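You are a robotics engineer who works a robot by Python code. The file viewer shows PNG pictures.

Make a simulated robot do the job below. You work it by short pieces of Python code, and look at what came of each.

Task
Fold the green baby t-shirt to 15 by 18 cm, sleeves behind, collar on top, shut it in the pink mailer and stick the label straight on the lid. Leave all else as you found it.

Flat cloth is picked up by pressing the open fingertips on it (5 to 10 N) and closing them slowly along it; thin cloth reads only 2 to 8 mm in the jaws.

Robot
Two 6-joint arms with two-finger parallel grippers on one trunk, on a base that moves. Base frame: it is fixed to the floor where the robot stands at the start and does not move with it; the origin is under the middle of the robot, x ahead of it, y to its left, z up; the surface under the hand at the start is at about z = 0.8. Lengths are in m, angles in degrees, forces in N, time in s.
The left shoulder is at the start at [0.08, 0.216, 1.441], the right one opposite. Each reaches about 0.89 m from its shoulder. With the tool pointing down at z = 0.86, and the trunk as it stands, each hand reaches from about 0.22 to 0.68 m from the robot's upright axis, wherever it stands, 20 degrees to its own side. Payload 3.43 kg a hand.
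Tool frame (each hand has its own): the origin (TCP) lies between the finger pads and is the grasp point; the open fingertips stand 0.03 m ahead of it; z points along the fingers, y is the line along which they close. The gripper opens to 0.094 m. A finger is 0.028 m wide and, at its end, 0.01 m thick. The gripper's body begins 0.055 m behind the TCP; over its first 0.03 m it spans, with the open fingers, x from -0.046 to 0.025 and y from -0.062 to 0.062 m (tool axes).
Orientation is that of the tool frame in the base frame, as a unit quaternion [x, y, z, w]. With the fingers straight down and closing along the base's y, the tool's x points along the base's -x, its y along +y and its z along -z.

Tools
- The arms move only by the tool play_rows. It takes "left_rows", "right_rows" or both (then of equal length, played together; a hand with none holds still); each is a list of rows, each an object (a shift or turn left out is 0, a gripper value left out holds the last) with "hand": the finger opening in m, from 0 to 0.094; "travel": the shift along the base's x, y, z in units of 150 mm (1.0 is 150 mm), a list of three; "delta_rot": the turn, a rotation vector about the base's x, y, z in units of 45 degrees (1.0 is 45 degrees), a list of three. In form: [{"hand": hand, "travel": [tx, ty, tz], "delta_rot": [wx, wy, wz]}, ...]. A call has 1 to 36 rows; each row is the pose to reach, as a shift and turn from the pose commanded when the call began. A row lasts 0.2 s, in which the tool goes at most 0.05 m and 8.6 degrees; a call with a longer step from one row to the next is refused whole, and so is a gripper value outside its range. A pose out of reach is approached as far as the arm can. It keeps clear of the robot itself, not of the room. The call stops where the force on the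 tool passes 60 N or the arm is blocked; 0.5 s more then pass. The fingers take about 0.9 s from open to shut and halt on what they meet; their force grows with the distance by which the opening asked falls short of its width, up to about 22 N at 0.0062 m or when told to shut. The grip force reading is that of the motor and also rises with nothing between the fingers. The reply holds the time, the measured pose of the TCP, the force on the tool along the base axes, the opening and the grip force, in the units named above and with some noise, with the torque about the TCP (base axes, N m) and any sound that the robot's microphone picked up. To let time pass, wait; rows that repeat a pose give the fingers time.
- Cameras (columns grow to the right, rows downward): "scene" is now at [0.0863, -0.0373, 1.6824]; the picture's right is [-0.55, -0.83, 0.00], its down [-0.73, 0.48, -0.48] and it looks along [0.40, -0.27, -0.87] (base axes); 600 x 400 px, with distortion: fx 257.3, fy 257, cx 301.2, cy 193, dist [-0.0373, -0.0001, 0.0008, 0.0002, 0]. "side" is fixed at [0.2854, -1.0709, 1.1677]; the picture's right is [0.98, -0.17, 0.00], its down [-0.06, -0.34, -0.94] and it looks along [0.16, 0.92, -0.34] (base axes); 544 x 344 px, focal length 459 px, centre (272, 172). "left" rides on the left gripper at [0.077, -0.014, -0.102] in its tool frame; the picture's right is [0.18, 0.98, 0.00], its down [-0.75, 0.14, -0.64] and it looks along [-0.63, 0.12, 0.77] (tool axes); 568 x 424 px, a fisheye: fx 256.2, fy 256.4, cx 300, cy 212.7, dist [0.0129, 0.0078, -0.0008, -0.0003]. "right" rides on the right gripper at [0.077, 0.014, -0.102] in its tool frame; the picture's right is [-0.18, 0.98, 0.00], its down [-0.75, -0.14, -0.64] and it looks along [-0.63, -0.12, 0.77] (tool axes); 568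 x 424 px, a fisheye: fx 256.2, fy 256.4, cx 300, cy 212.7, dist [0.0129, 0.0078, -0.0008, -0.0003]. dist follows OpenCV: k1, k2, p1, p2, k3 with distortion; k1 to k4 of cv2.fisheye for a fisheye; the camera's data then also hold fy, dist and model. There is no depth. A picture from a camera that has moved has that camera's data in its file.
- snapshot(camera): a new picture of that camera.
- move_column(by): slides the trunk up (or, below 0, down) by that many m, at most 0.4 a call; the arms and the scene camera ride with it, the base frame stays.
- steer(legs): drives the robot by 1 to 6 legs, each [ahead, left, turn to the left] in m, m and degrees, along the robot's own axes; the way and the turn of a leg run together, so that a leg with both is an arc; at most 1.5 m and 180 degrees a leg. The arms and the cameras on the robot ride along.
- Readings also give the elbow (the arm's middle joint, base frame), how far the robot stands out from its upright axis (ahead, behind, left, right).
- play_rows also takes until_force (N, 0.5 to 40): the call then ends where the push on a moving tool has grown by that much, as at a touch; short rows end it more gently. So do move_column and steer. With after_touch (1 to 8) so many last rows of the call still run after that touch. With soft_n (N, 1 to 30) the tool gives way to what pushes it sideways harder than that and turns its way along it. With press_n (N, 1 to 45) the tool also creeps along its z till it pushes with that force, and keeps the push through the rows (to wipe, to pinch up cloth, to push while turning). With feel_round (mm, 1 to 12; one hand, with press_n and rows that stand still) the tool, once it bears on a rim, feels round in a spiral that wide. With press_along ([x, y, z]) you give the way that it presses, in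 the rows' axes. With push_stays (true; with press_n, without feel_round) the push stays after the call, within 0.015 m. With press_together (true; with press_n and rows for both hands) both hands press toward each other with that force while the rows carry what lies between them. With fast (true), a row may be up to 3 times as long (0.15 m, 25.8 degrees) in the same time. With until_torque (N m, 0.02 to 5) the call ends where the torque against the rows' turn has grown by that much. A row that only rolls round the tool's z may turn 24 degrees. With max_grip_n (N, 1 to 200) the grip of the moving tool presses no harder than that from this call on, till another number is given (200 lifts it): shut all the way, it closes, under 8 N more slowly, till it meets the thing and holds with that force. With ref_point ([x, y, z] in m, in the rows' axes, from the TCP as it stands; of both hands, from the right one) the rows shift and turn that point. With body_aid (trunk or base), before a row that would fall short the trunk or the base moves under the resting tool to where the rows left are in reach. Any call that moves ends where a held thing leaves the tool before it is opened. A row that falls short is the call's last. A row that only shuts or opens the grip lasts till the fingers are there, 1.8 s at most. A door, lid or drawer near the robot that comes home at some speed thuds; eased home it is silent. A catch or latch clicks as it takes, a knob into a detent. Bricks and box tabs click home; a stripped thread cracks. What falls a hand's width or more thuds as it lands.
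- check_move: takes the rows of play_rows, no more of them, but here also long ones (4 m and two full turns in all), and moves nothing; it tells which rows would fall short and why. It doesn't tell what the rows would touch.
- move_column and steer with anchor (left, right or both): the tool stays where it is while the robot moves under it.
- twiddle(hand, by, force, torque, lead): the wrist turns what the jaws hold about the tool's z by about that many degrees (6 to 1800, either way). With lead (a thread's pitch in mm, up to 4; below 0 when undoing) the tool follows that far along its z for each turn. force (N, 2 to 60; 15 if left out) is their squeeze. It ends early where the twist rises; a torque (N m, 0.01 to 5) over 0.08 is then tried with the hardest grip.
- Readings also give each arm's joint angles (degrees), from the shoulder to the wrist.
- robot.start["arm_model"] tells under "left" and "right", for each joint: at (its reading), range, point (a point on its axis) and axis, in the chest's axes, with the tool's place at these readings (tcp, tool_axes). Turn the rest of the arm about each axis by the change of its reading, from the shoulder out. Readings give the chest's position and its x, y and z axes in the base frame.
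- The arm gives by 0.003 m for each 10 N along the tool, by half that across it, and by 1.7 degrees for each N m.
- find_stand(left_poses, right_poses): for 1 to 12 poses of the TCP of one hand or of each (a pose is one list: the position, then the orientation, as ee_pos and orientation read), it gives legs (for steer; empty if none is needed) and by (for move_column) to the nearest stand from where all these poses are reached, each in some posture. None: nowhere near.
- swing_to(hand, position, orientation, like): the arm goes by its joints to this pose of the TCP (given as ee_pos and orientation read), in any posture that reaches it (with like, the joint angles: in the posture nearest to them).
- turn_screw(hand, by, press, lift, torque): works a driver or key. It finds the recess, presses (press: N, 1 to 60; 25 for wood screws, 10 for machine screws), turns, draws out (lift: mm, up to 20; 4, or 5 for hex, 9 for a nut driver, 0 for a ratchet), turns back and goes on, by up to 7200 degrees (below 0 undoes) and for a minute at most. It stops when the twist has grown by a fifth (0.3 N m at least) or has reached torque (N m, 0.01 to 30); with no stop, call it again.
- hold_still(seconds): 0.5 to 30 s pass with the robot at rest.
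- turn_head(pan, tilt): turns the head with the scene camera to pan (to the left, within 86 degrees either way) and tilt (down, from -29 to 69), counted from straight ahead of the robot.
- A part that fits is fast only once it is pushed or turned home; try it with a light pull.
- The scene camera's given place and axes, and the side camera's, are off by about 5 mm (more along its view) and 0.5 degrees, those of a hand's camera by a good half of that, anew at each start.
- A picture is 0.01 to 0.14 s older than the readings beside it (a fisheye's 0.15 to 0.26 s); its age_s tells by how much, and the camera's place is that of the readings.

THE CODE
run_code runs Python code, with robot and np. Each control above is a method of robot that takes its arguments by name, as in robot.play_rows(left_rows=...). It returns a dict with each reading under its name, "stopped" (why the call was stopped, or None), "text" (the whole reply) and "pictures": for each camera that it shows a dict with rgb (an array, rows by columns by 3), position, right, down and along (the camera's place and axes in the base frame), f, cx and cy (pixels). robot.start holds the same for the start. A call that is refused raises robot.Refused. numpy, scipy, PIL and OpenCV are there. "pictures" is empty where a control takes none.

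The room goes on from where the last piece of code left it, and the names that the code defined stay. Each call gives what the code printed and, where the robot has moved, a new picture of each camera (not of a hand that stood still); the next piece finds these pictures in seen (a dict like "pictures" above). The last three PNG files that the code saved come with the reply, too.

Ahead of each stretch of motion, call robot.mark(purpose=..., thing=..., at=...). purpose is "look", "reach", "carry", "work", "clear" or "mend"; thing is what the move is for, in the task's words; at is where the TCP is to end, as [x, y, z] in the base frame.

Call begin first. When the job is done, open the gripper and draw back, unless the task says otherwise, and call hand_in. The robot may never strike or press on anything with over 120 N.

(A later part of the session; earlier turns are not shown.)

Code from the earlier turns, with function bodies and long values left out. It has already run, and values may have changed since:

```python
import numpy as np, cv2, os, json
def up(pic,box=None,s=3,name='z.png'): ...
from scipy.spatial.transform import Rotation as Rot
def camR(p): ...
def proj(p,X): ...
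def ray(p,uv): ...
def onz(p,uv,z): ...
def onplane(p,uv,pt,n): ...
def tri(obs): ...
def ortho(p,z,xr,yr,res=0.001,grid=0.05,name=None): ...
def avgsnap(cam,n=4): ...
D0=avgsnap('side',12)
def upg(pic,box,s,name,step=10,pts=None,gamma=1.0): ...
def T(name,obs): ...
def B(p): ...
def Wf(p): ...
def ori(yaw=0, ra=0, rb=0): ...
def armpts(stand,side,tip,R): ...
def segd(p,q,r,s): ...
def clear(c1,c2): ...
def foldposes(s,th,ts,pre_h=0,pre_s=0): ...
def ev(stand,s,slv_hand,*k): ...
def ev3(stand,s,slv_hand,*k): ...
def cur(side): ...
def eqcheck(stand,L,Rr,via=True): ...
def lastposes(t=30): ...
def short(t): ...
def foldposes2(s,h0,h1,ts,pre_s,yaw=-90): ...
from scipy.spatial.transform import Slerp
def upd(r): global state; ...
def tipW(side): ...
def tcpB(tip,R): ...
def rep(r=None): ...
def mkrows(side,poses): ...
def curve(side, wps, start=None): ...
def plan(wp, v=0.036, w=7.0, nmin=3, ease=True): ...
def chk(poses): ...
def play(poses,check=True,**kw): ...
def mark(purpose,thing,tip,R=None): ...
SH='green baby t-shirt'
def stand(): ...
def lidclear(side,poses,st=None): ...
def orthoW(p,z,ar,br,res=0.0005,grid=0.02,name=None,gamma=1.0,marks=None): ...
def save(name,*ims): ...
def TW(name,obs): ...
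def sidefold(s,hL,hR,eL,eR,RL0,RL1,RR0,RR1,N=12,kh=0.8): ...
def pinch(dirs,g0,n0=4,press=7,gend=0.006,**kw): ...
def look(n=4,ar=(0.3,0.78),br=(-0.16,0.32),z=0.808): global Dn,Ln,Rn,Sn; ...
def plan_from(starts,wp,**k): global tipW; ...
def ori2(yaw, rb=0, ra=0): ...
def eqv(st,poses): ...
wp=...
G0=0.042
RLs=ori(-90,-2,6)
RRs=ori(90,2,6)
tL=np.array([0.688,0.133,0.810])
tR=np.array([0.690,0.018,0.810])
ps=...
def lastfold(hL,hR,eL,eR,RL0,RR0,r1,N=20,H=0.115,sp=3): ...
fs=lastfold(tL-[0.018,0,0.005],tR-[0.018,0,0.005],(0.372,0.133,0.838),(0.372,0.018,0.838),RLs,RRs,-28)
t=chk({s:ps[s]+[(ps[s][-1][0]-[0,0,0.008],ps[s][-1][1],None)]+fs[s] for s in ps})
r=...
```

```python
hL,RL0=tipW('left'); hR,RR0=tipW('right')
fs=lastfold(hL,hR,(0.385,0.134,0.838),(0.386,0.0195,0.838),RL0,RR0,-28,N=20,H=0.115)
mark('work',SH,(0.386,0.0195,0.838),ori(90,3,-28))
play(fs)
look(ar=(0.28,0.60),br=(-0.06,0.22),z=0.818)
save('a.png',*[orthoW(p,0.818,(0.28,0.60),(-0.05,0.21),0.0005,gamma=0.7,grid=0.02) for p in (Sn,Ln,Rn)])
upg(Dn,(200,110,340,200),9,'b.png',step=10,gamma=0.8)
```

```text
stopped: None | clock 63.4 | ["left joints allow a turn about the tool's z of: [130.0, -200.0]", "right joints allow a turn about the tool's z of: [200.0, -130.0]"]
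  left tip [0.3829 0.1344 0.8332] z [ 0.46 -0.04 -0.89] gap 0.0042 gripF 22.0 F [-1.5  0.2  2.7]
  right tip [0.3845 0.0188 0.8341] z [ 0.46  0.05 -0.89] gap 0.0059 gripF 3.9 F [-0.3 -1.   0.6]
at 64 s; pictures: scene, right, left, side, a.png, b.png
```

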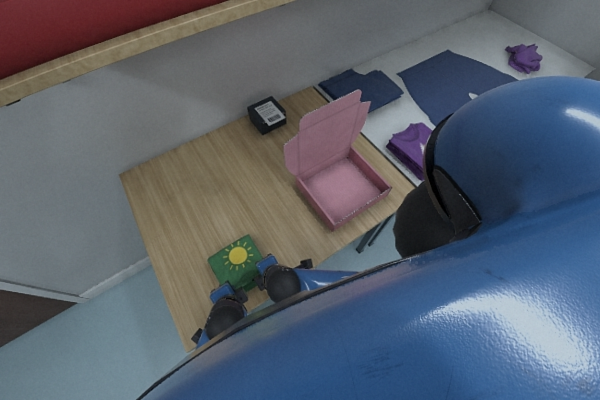

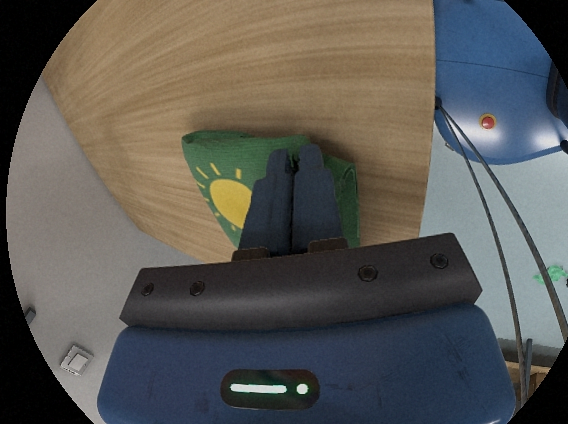

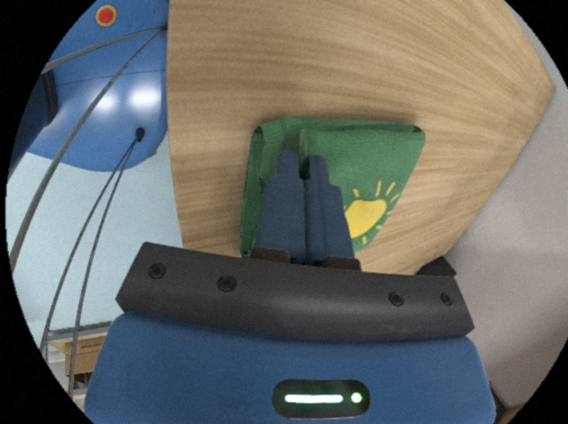

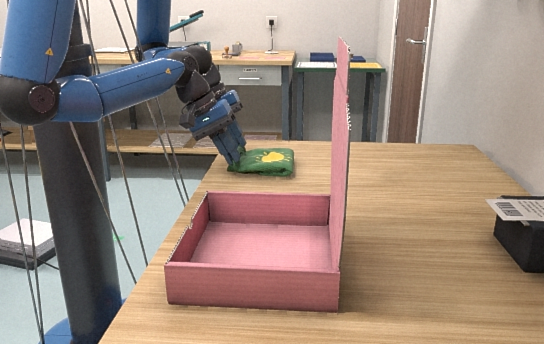

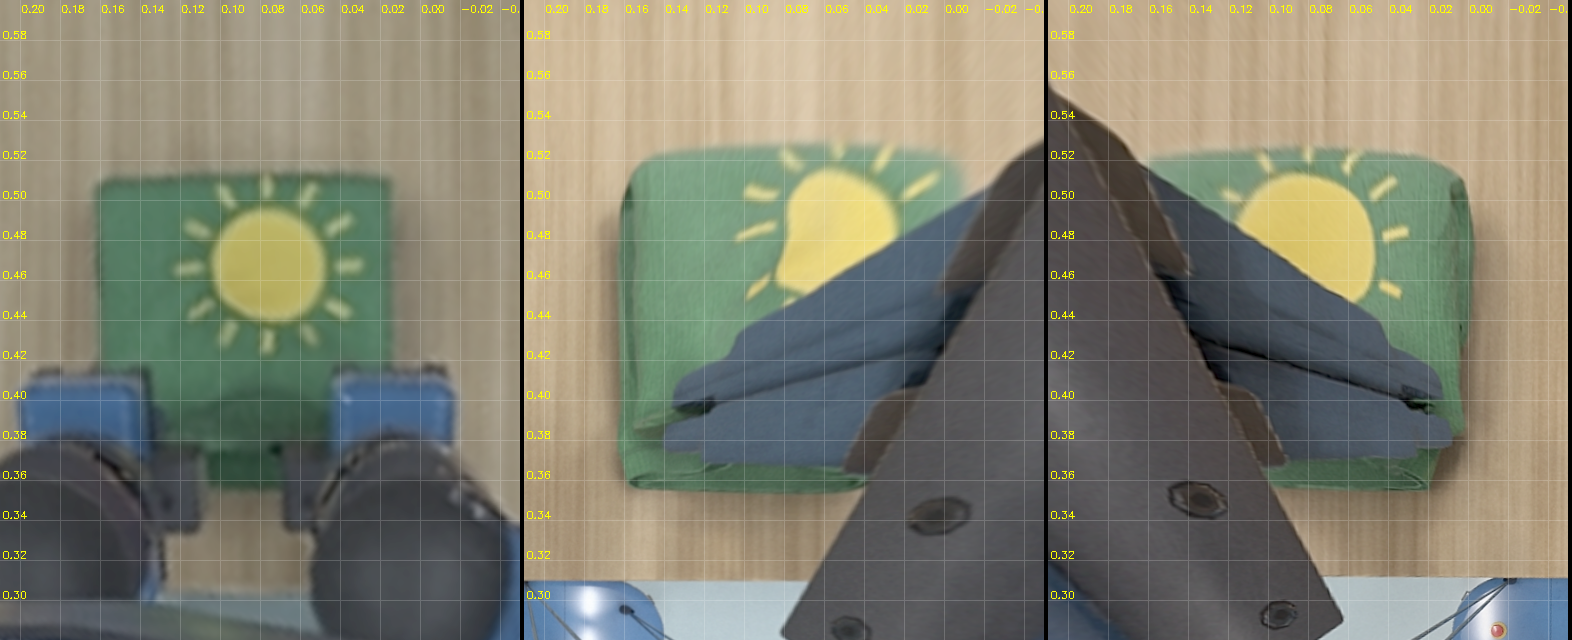

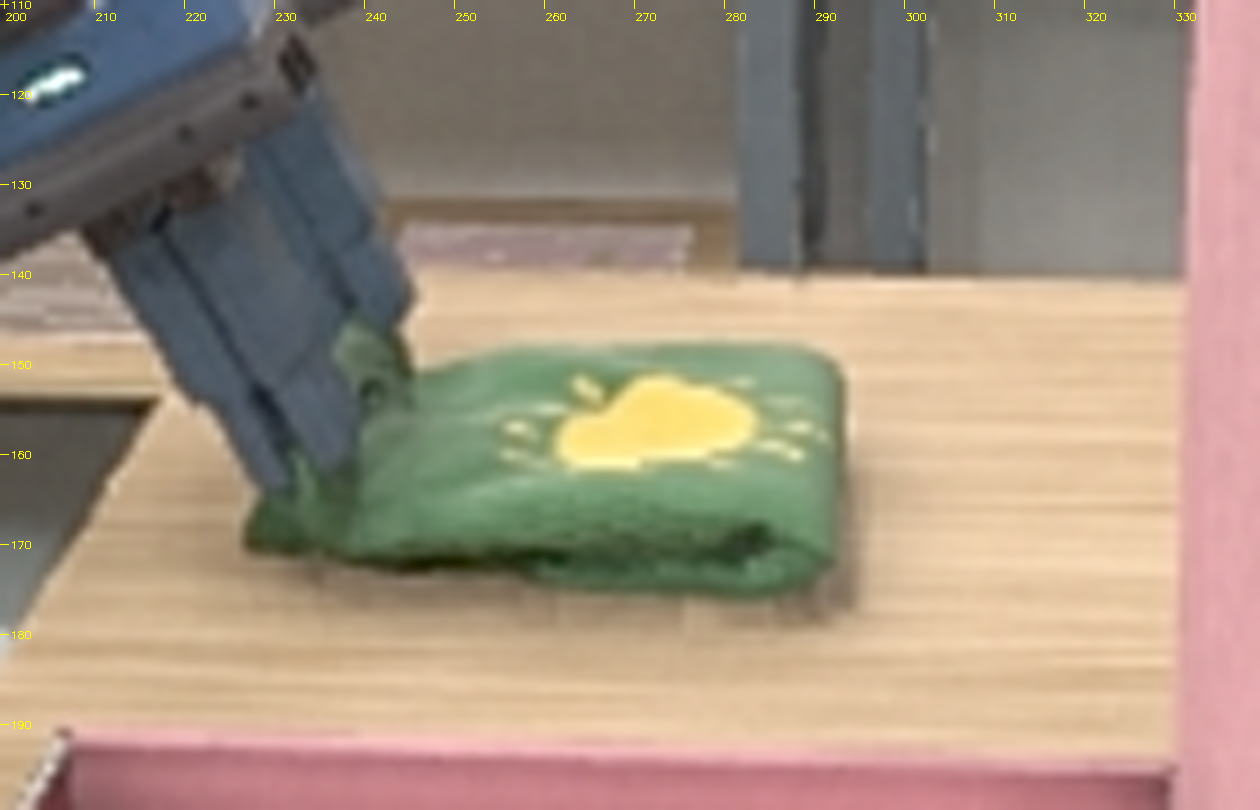

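```python
RLp=ori(-90,-4,-22); RRp=ori(90,4,-22)
ps=plan({'left':[((0.362,0.134,0.832),RLp,None)],'right':[((0.363,0.019,0.832),RRp,None)]},v=0.012)
tau=np.radians(22); yt=np.array([np.cos(tau),0,np.sin(tau)])
def nearpad(a,b,z,g): return np.array([a,b,z])+yt*g/2
t=chk({'left':ps['left']+[(nearpad(0.343,0.134,0.803,0.044),RLp,None)],'right':ps['right']+[(nearpad(0.343,0.036,0.803,0.044),RRp,None)]}); print(t)
if 'fall short' not in t:
    mark('work',SH,(0.363,0.019,0.832),RRp); play(ps)
    look(ar=(0.28,0.60),br=(-0.06,0.22),z=0.818)
    save('a.png',*[orthoW(p,z,(0.28,0.56),(-0.05,0.21),0.0005,gamma=0.7,grid=0.02) for p,z in ((Sn,0.818),(Ln,0.806),(Rn,0.806))])
    upg(Dn,(200,110,340,200),9,'b.png',step=10,gamma=0.8)
    save('c.png',upg(Ln,(200,80,400,260),3.5,None,step=20,gamma=0.6),upg(Rn,(200,80,400,260),3.5,None,step=20,gamma=0.6))
```

```text
every row is in reach
stopped: None | clock 66.1 | ["left joints allow a turn about the tool's z of: [130.0, -210.0]", "right joints allow a turn about the tool's z of: [200.0, -130.0]"]
  left tip [0.3627 0.1336 0.832 ] z [ 0.38 -0.07 -0.92] gap 0.0042 gripF 22.1 F [0.6 0.7 1. ]
  right tip [0.364  0.0189 0.8324] z [ 0.37  0.06 -0.93] gap 0.0059 gripF 3.7 F [-0.2 -0.7  0.5]
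at 66 s; pictures: scene, right, left, side, a.png, b.png, c.png
```

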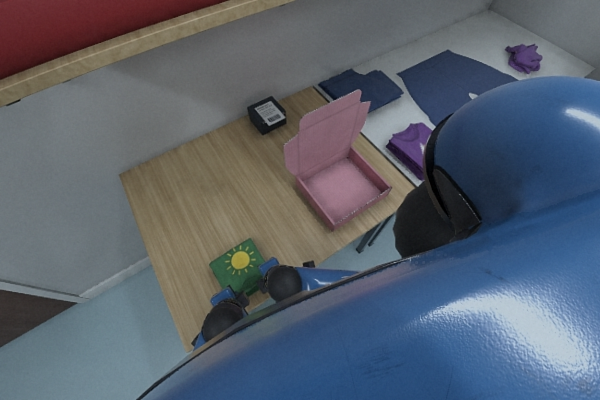

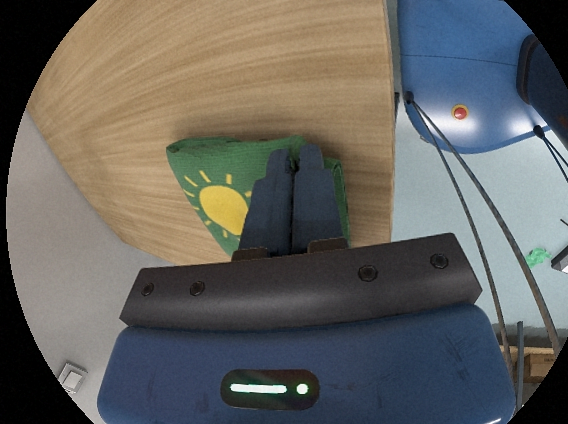

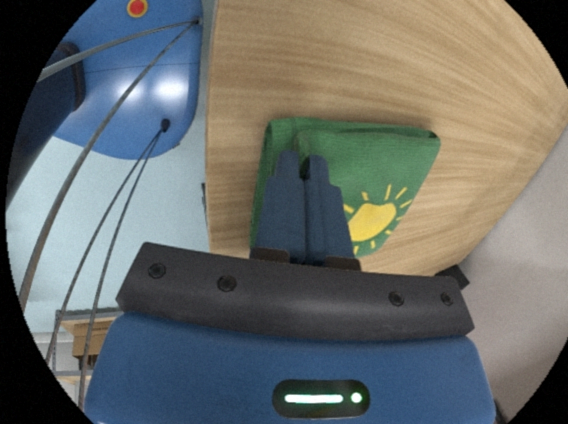

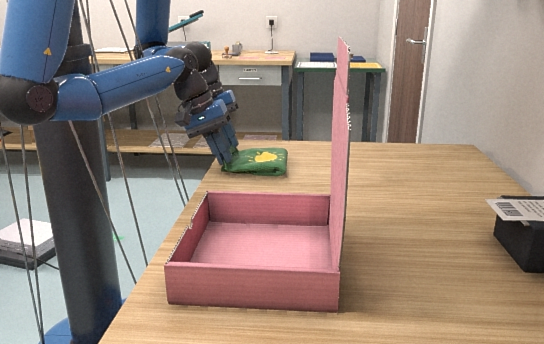

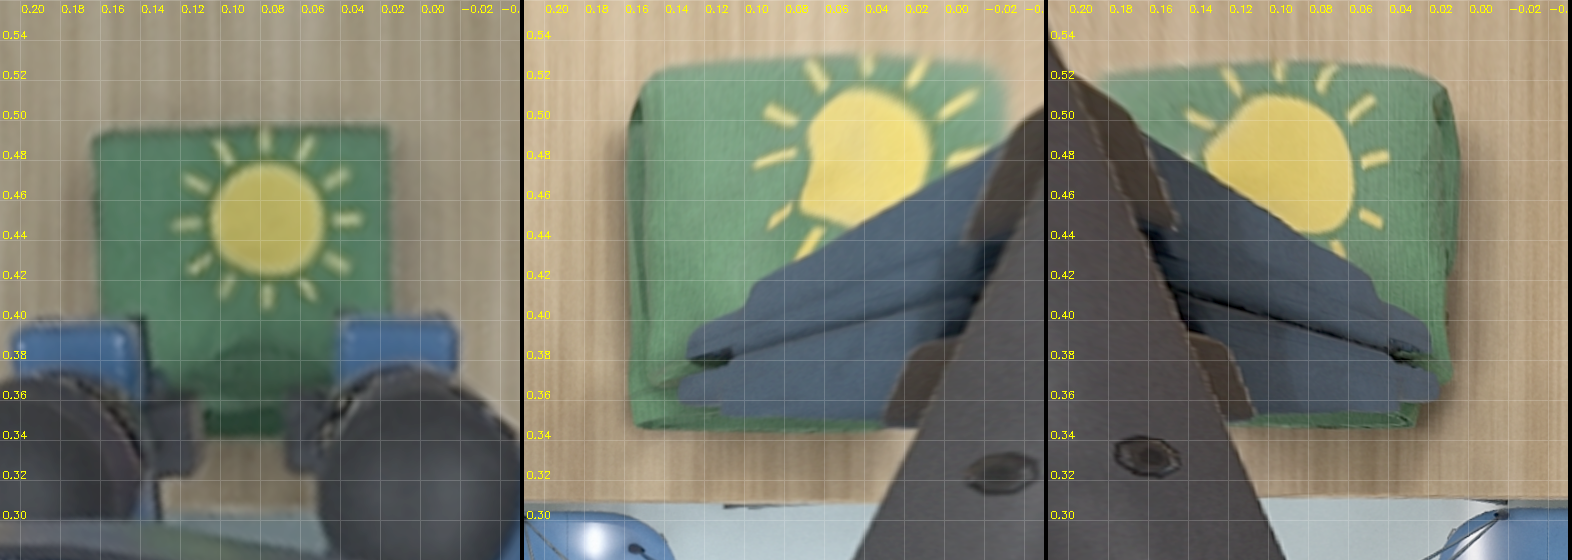

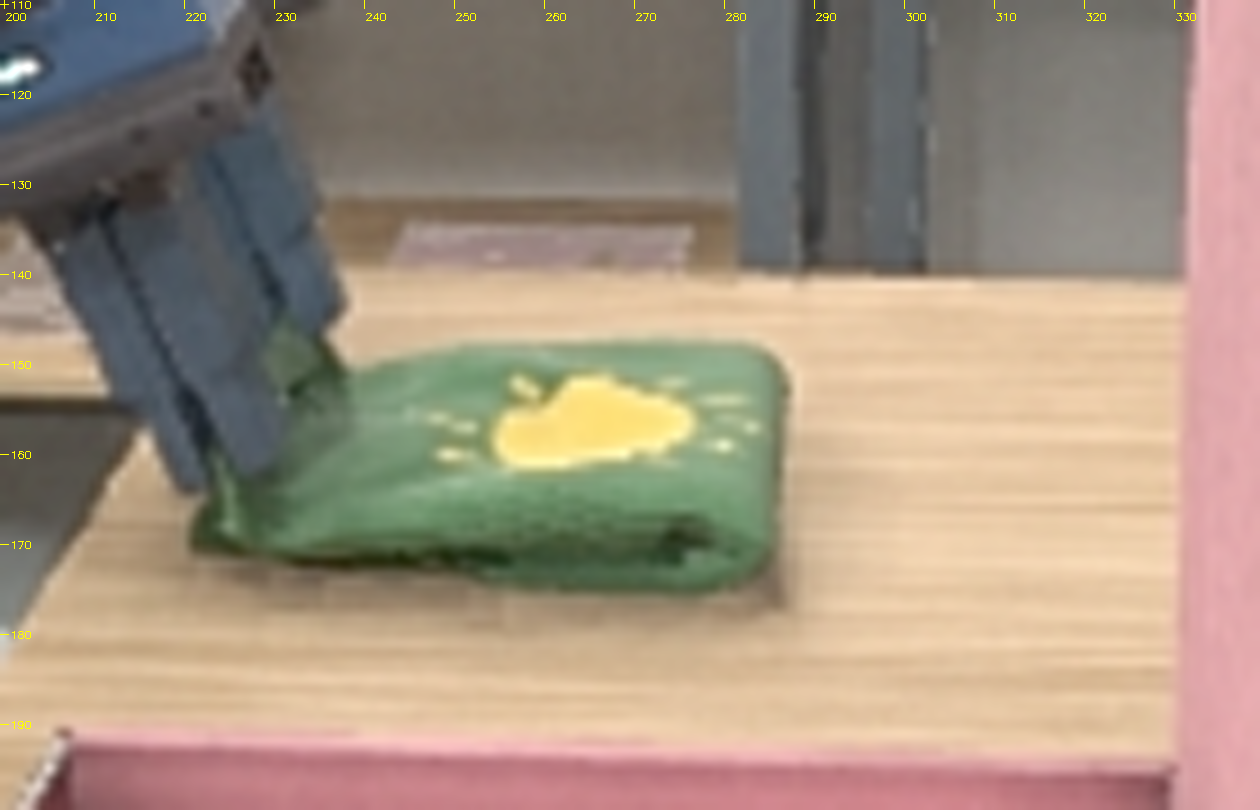

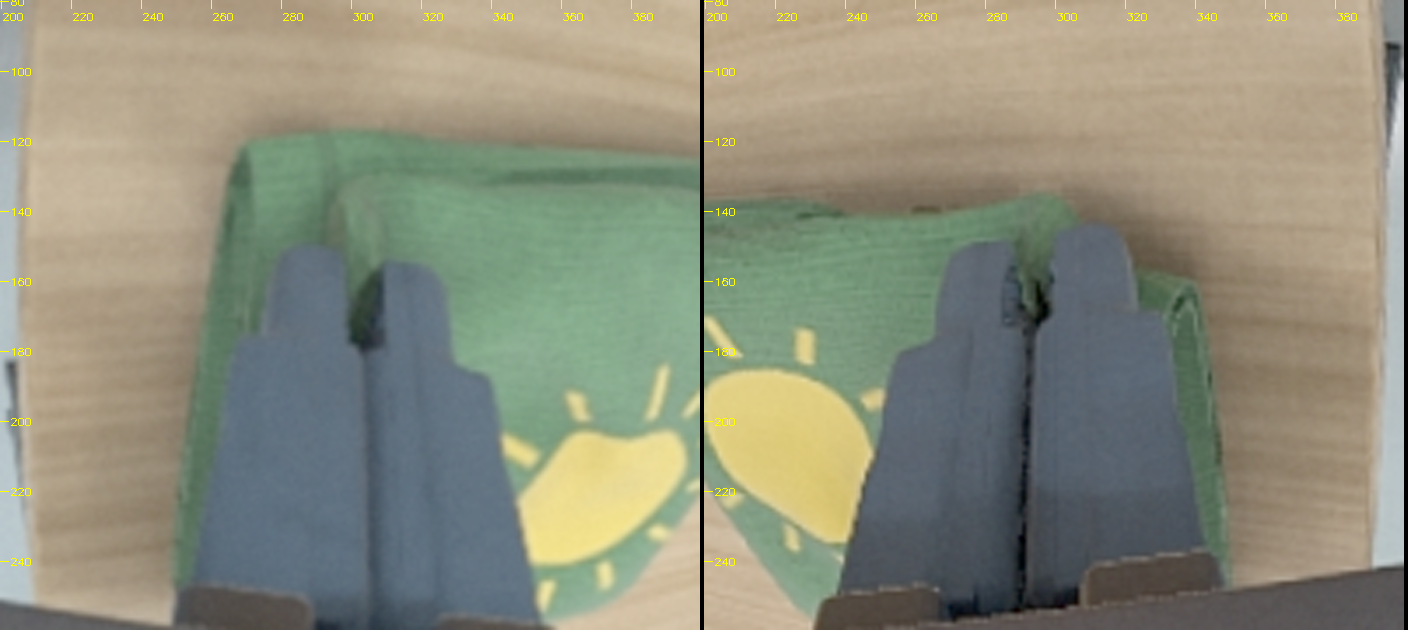

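```python
def npz(a,b,z,g,R): return (nearpad(a,b,z,g),R,g)
seq=[(0.3555,0.829,0.013,0),(0.347,0.825,0.023,0.2),(0.339,0.821,0.032,0.6),(0.336,0.819,0.037,1),(0.336,0.819,0.041,1),(0.3355,0.812,0.041,1),(0.3355,0.8055,0.041,1)]
ps={'left':[npz(a,0.134,z,g,RLp) for a,z,g,k in seq],'right':[npz(a,0.019+0.017*k,z,g,RRp) for a,z,g,k in seq]}
# the fifth row only opens, so it waits for the fingers
for s in ps: ps[s][4]=(ps[s][3][0],ps[s][3][1],0.041)
mark('reach',SH,ps['right'][-1][0],RRp)
play(ps)
def lookpack():
    look(ar=(0.28,0.60),br=(-0.06,0.22),z=0.818)
    save('a.png',*[orthoW(p,z,(0.28,0.56),(-0.05,0.21),0.0005,gamma=0.7,grid=0.02) for p,z in ((Sn,0.818),(Ln,0.806),(Rn,0.806))])
    upg(Dn,(200,110,340,200),9,'b.png',step=10,gamma=0.8)
    save('c.png',upg(Ln,(200,80,400,260),3.5,None,step=20,gamma=0.6),upg(Rn,(200,80,400,260),3.5,None,step=20,gamma=0.6))
lookpack()
```

```text
stopped: None | clock 67.9 | ["left joints allow a turn about the tool's z of: [130.0, -150.0]", "right joints allow a turn about the tool's z of: [150.0, -140.0]"]
  left tip [0.3547 0.1345 0.8134] z [ 0.38 -0.06 -0.92] gap 0.0409 gripF 0.0 F [-1.2  0.7  1.9]
  right tip [0.3541 0.0361 0.8126] z [ 0.37  0.06 -0.93] gap 0.0409 gripF 0.1 F [ 0.7 -1.1  1.4]
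at 68 s; pictures: scene, right, left, side, a.png, b.png, c.png
```

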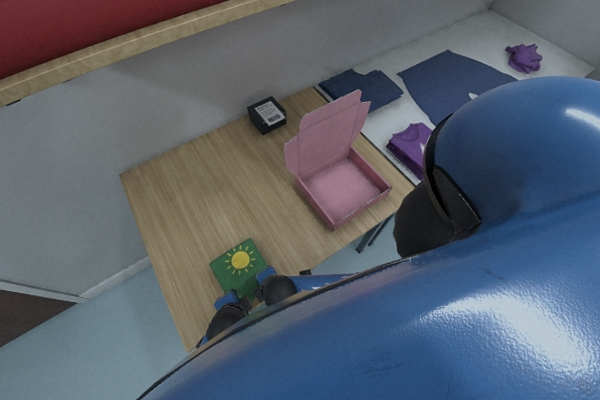

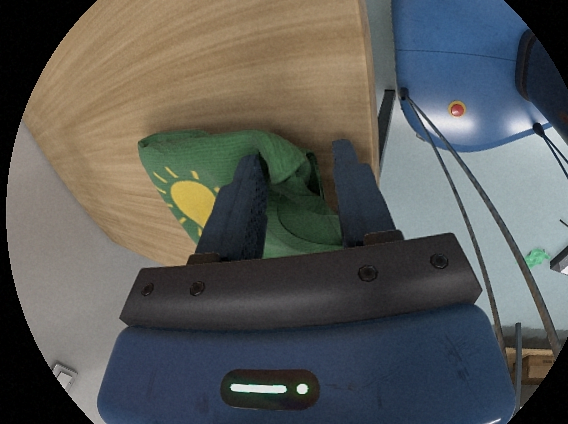

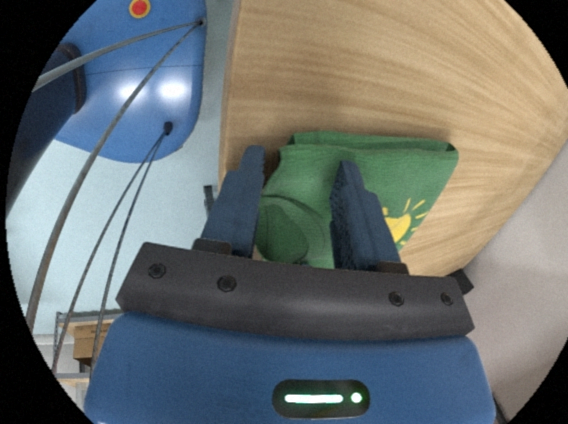

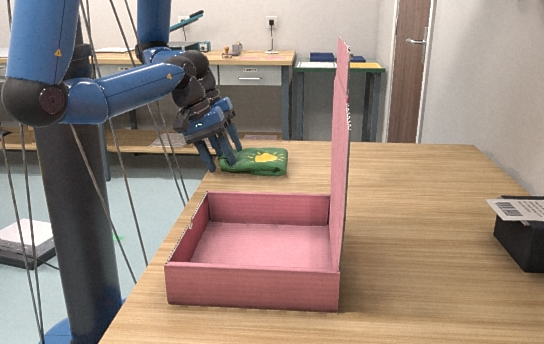

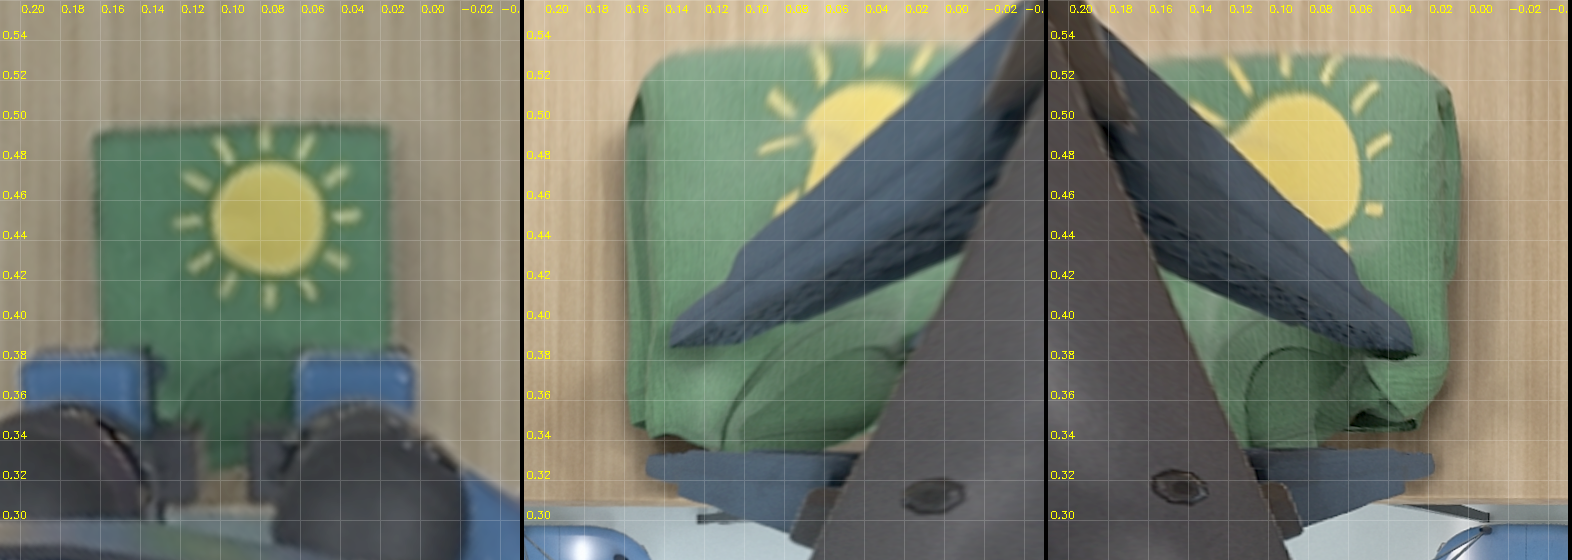

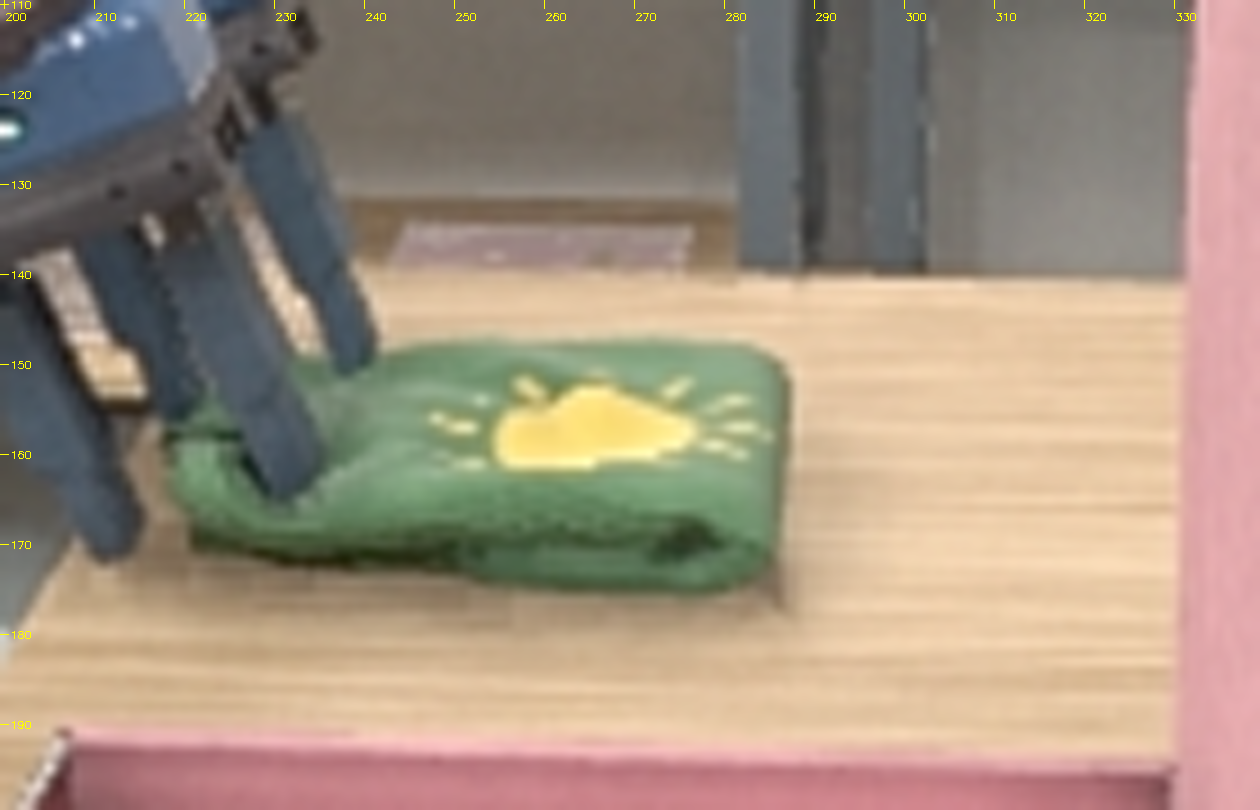

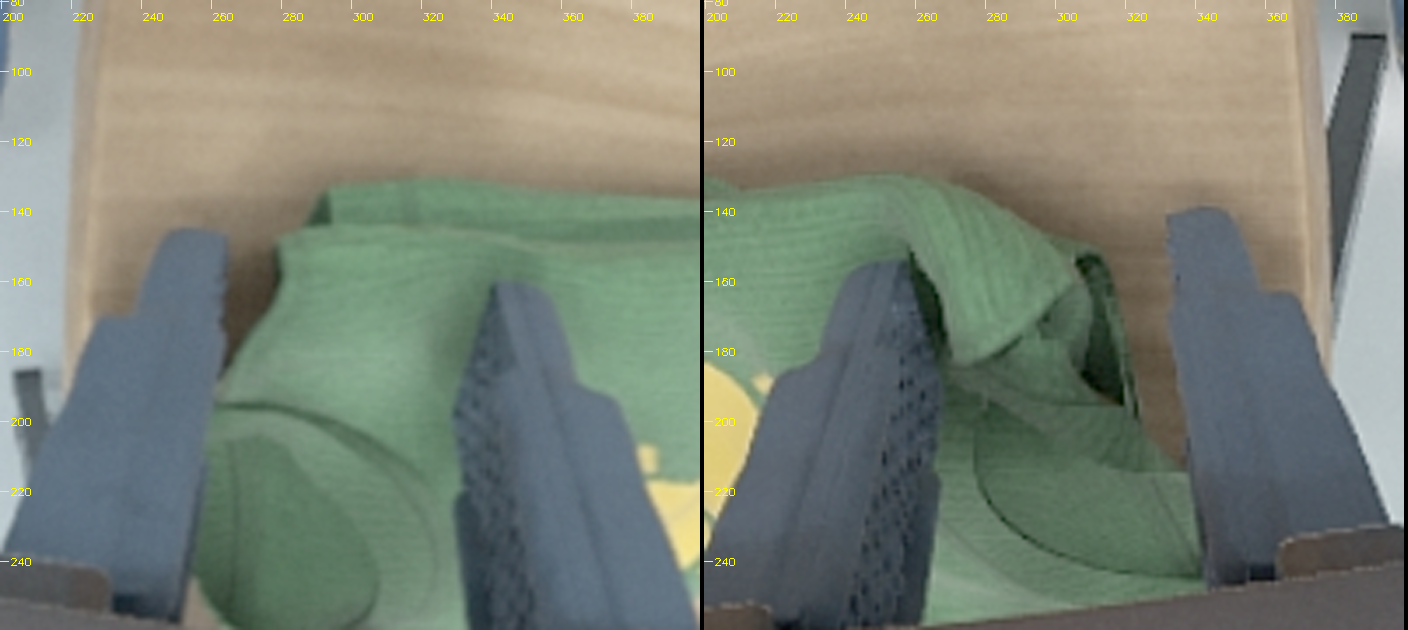

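```python
ps={}
for s in ('left','right'):
    t,R=tipW(s); g0=0.041; far=t+yt*g0/2; near=t-yt*g0/2; rows=[(t,R,g0)]*2
    for g in [0.037,0.033,0.029,0.025,0.021,0.017,0.012,0.006,0.0,0.0]:
        ge=max(g,0.012); zf=near[2]+max(ge,0.021)*yt[2]
        rows.append((np.array([far[0],far[1],zf])-yt*ge/2,R,g))
    ps[s]=rows
mark('reach',SH,ps['right'][-1][0],RRp)
play(ps,press_n=7)
lookpack()
```

```text
stopped: None | clock 76.0 | ["left joints allow a turn about the tool's z of: [130.0, -150.0]", "right joints allow a turn about the tool's z of: [200.0, -140.0]"]
  left tip [0.3688 0.1339 0.8087] z [ 0.38 -0.07 -0.92] gap 0.008 gripF 11.0 F [-3.5  2.   5.7]
  right tip [0.3691 0.0366 0.808 ] z [ 0.38  0.07 -0.92] gap 0.008 gripF 14.2 F [-0.7 -1.1  7.2]
at 76 s; pictures: scene, right, left, side, a.png, b.png, c.png
```

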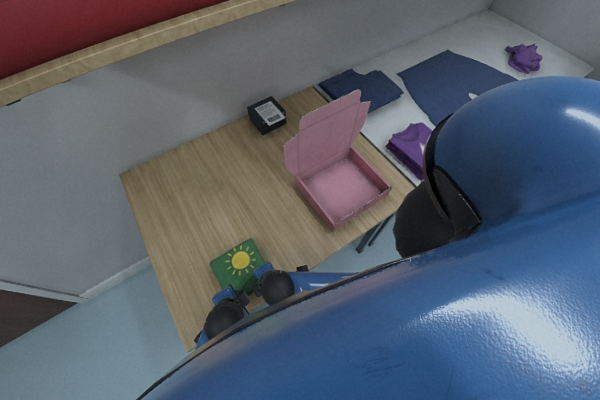

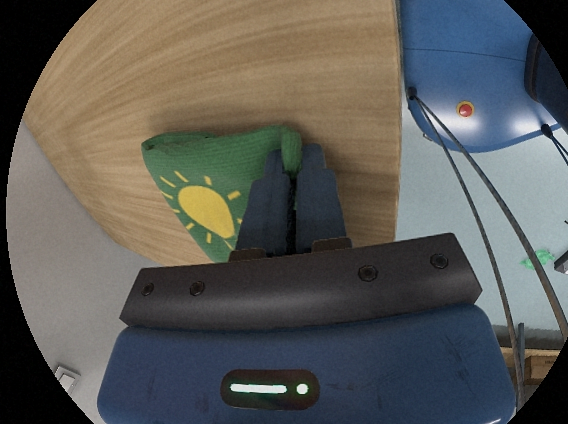

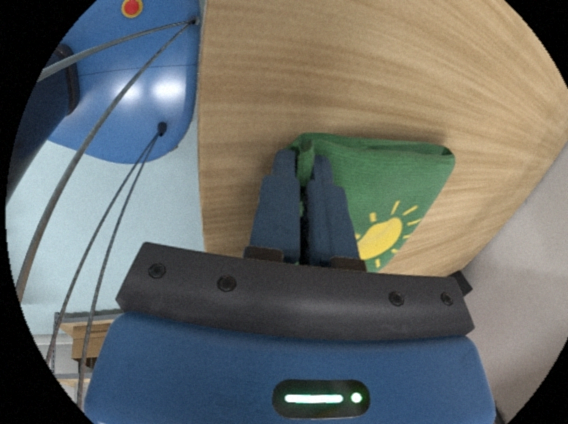

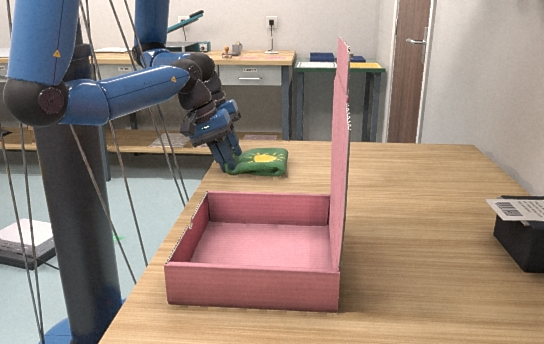

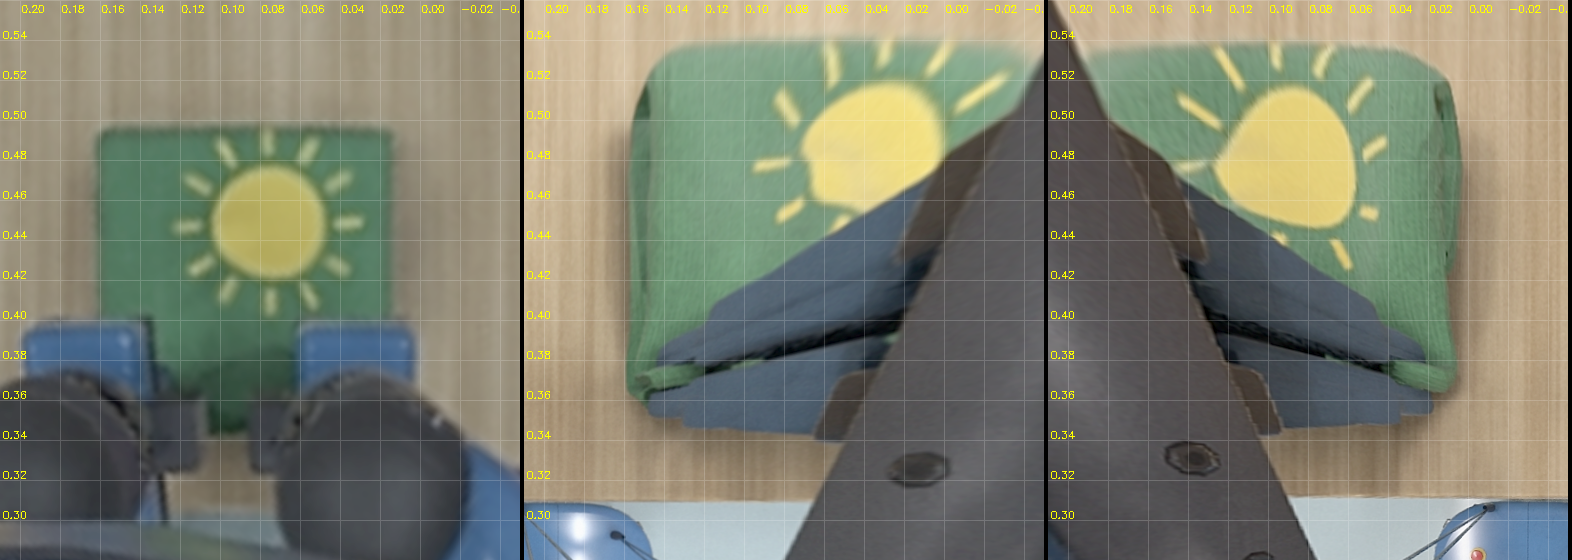

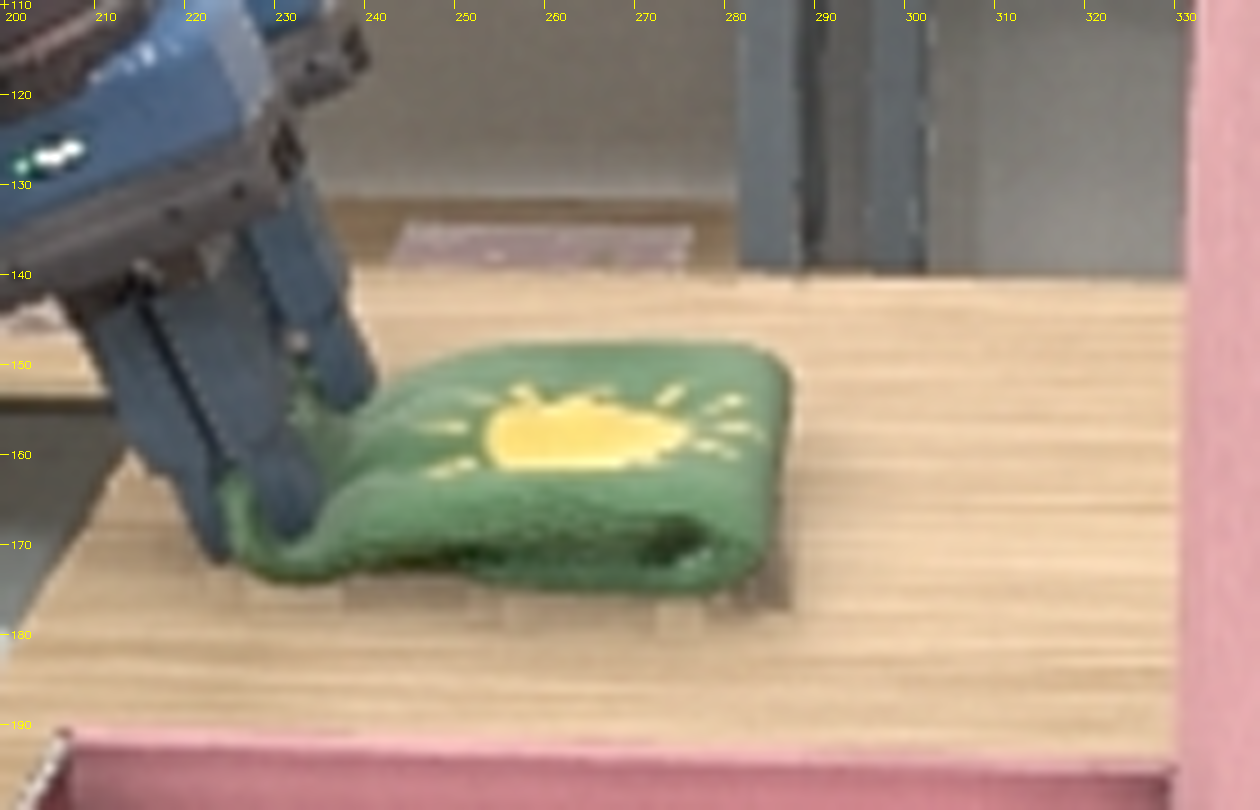

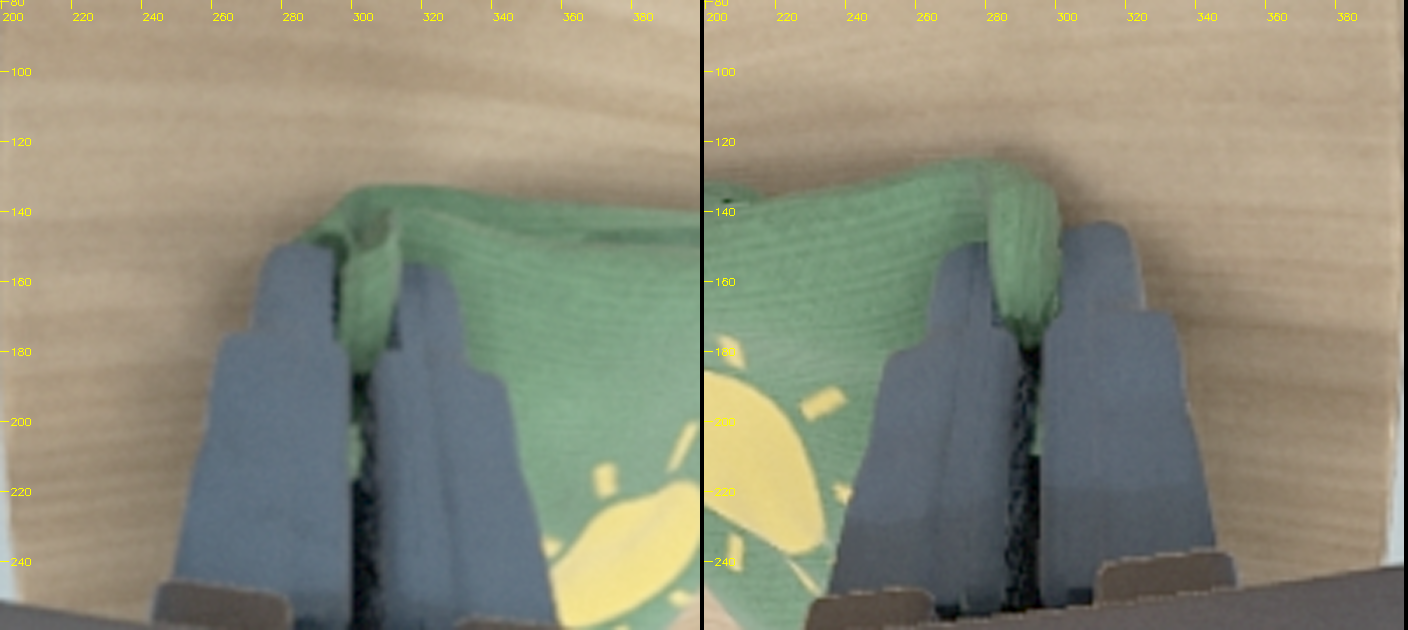

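```python
hL,RL0=tipW('left'); hR,RR0=tipW('right')
mark('carry',SH,hR+[0.008,0,0.042],RR0)
play(plan({'left':[(hL+[0.008,0,0.042],RL0,None)],'right':[(hR+[0.008,0,0.042],RR0,None)]},v=0.015))
lookpack()
```

```text
stopped: None | clock 77.5 | ["left joints allow a turn about the tool's z of: [130.0, -150.0]", "right joints allow a turn about the tool's z of: [200.0, -130.0]"]
  left tip [0.3776 0.1346 0.8482] z [ 0.37 -0.07 -0.92] gap 0.0077 gripF 10.6 F [-2.1  1.4 -2.3]
  right tip [0.3777 0.0366 0.8472] z [ 0.38  0.07 -0.92] gap 0.0073 gripF 13.0 F [ 0.4 -1.1 -1.7]
at 77 s; pictures: scene, right, left, side, a.png, b.png, c.png
```

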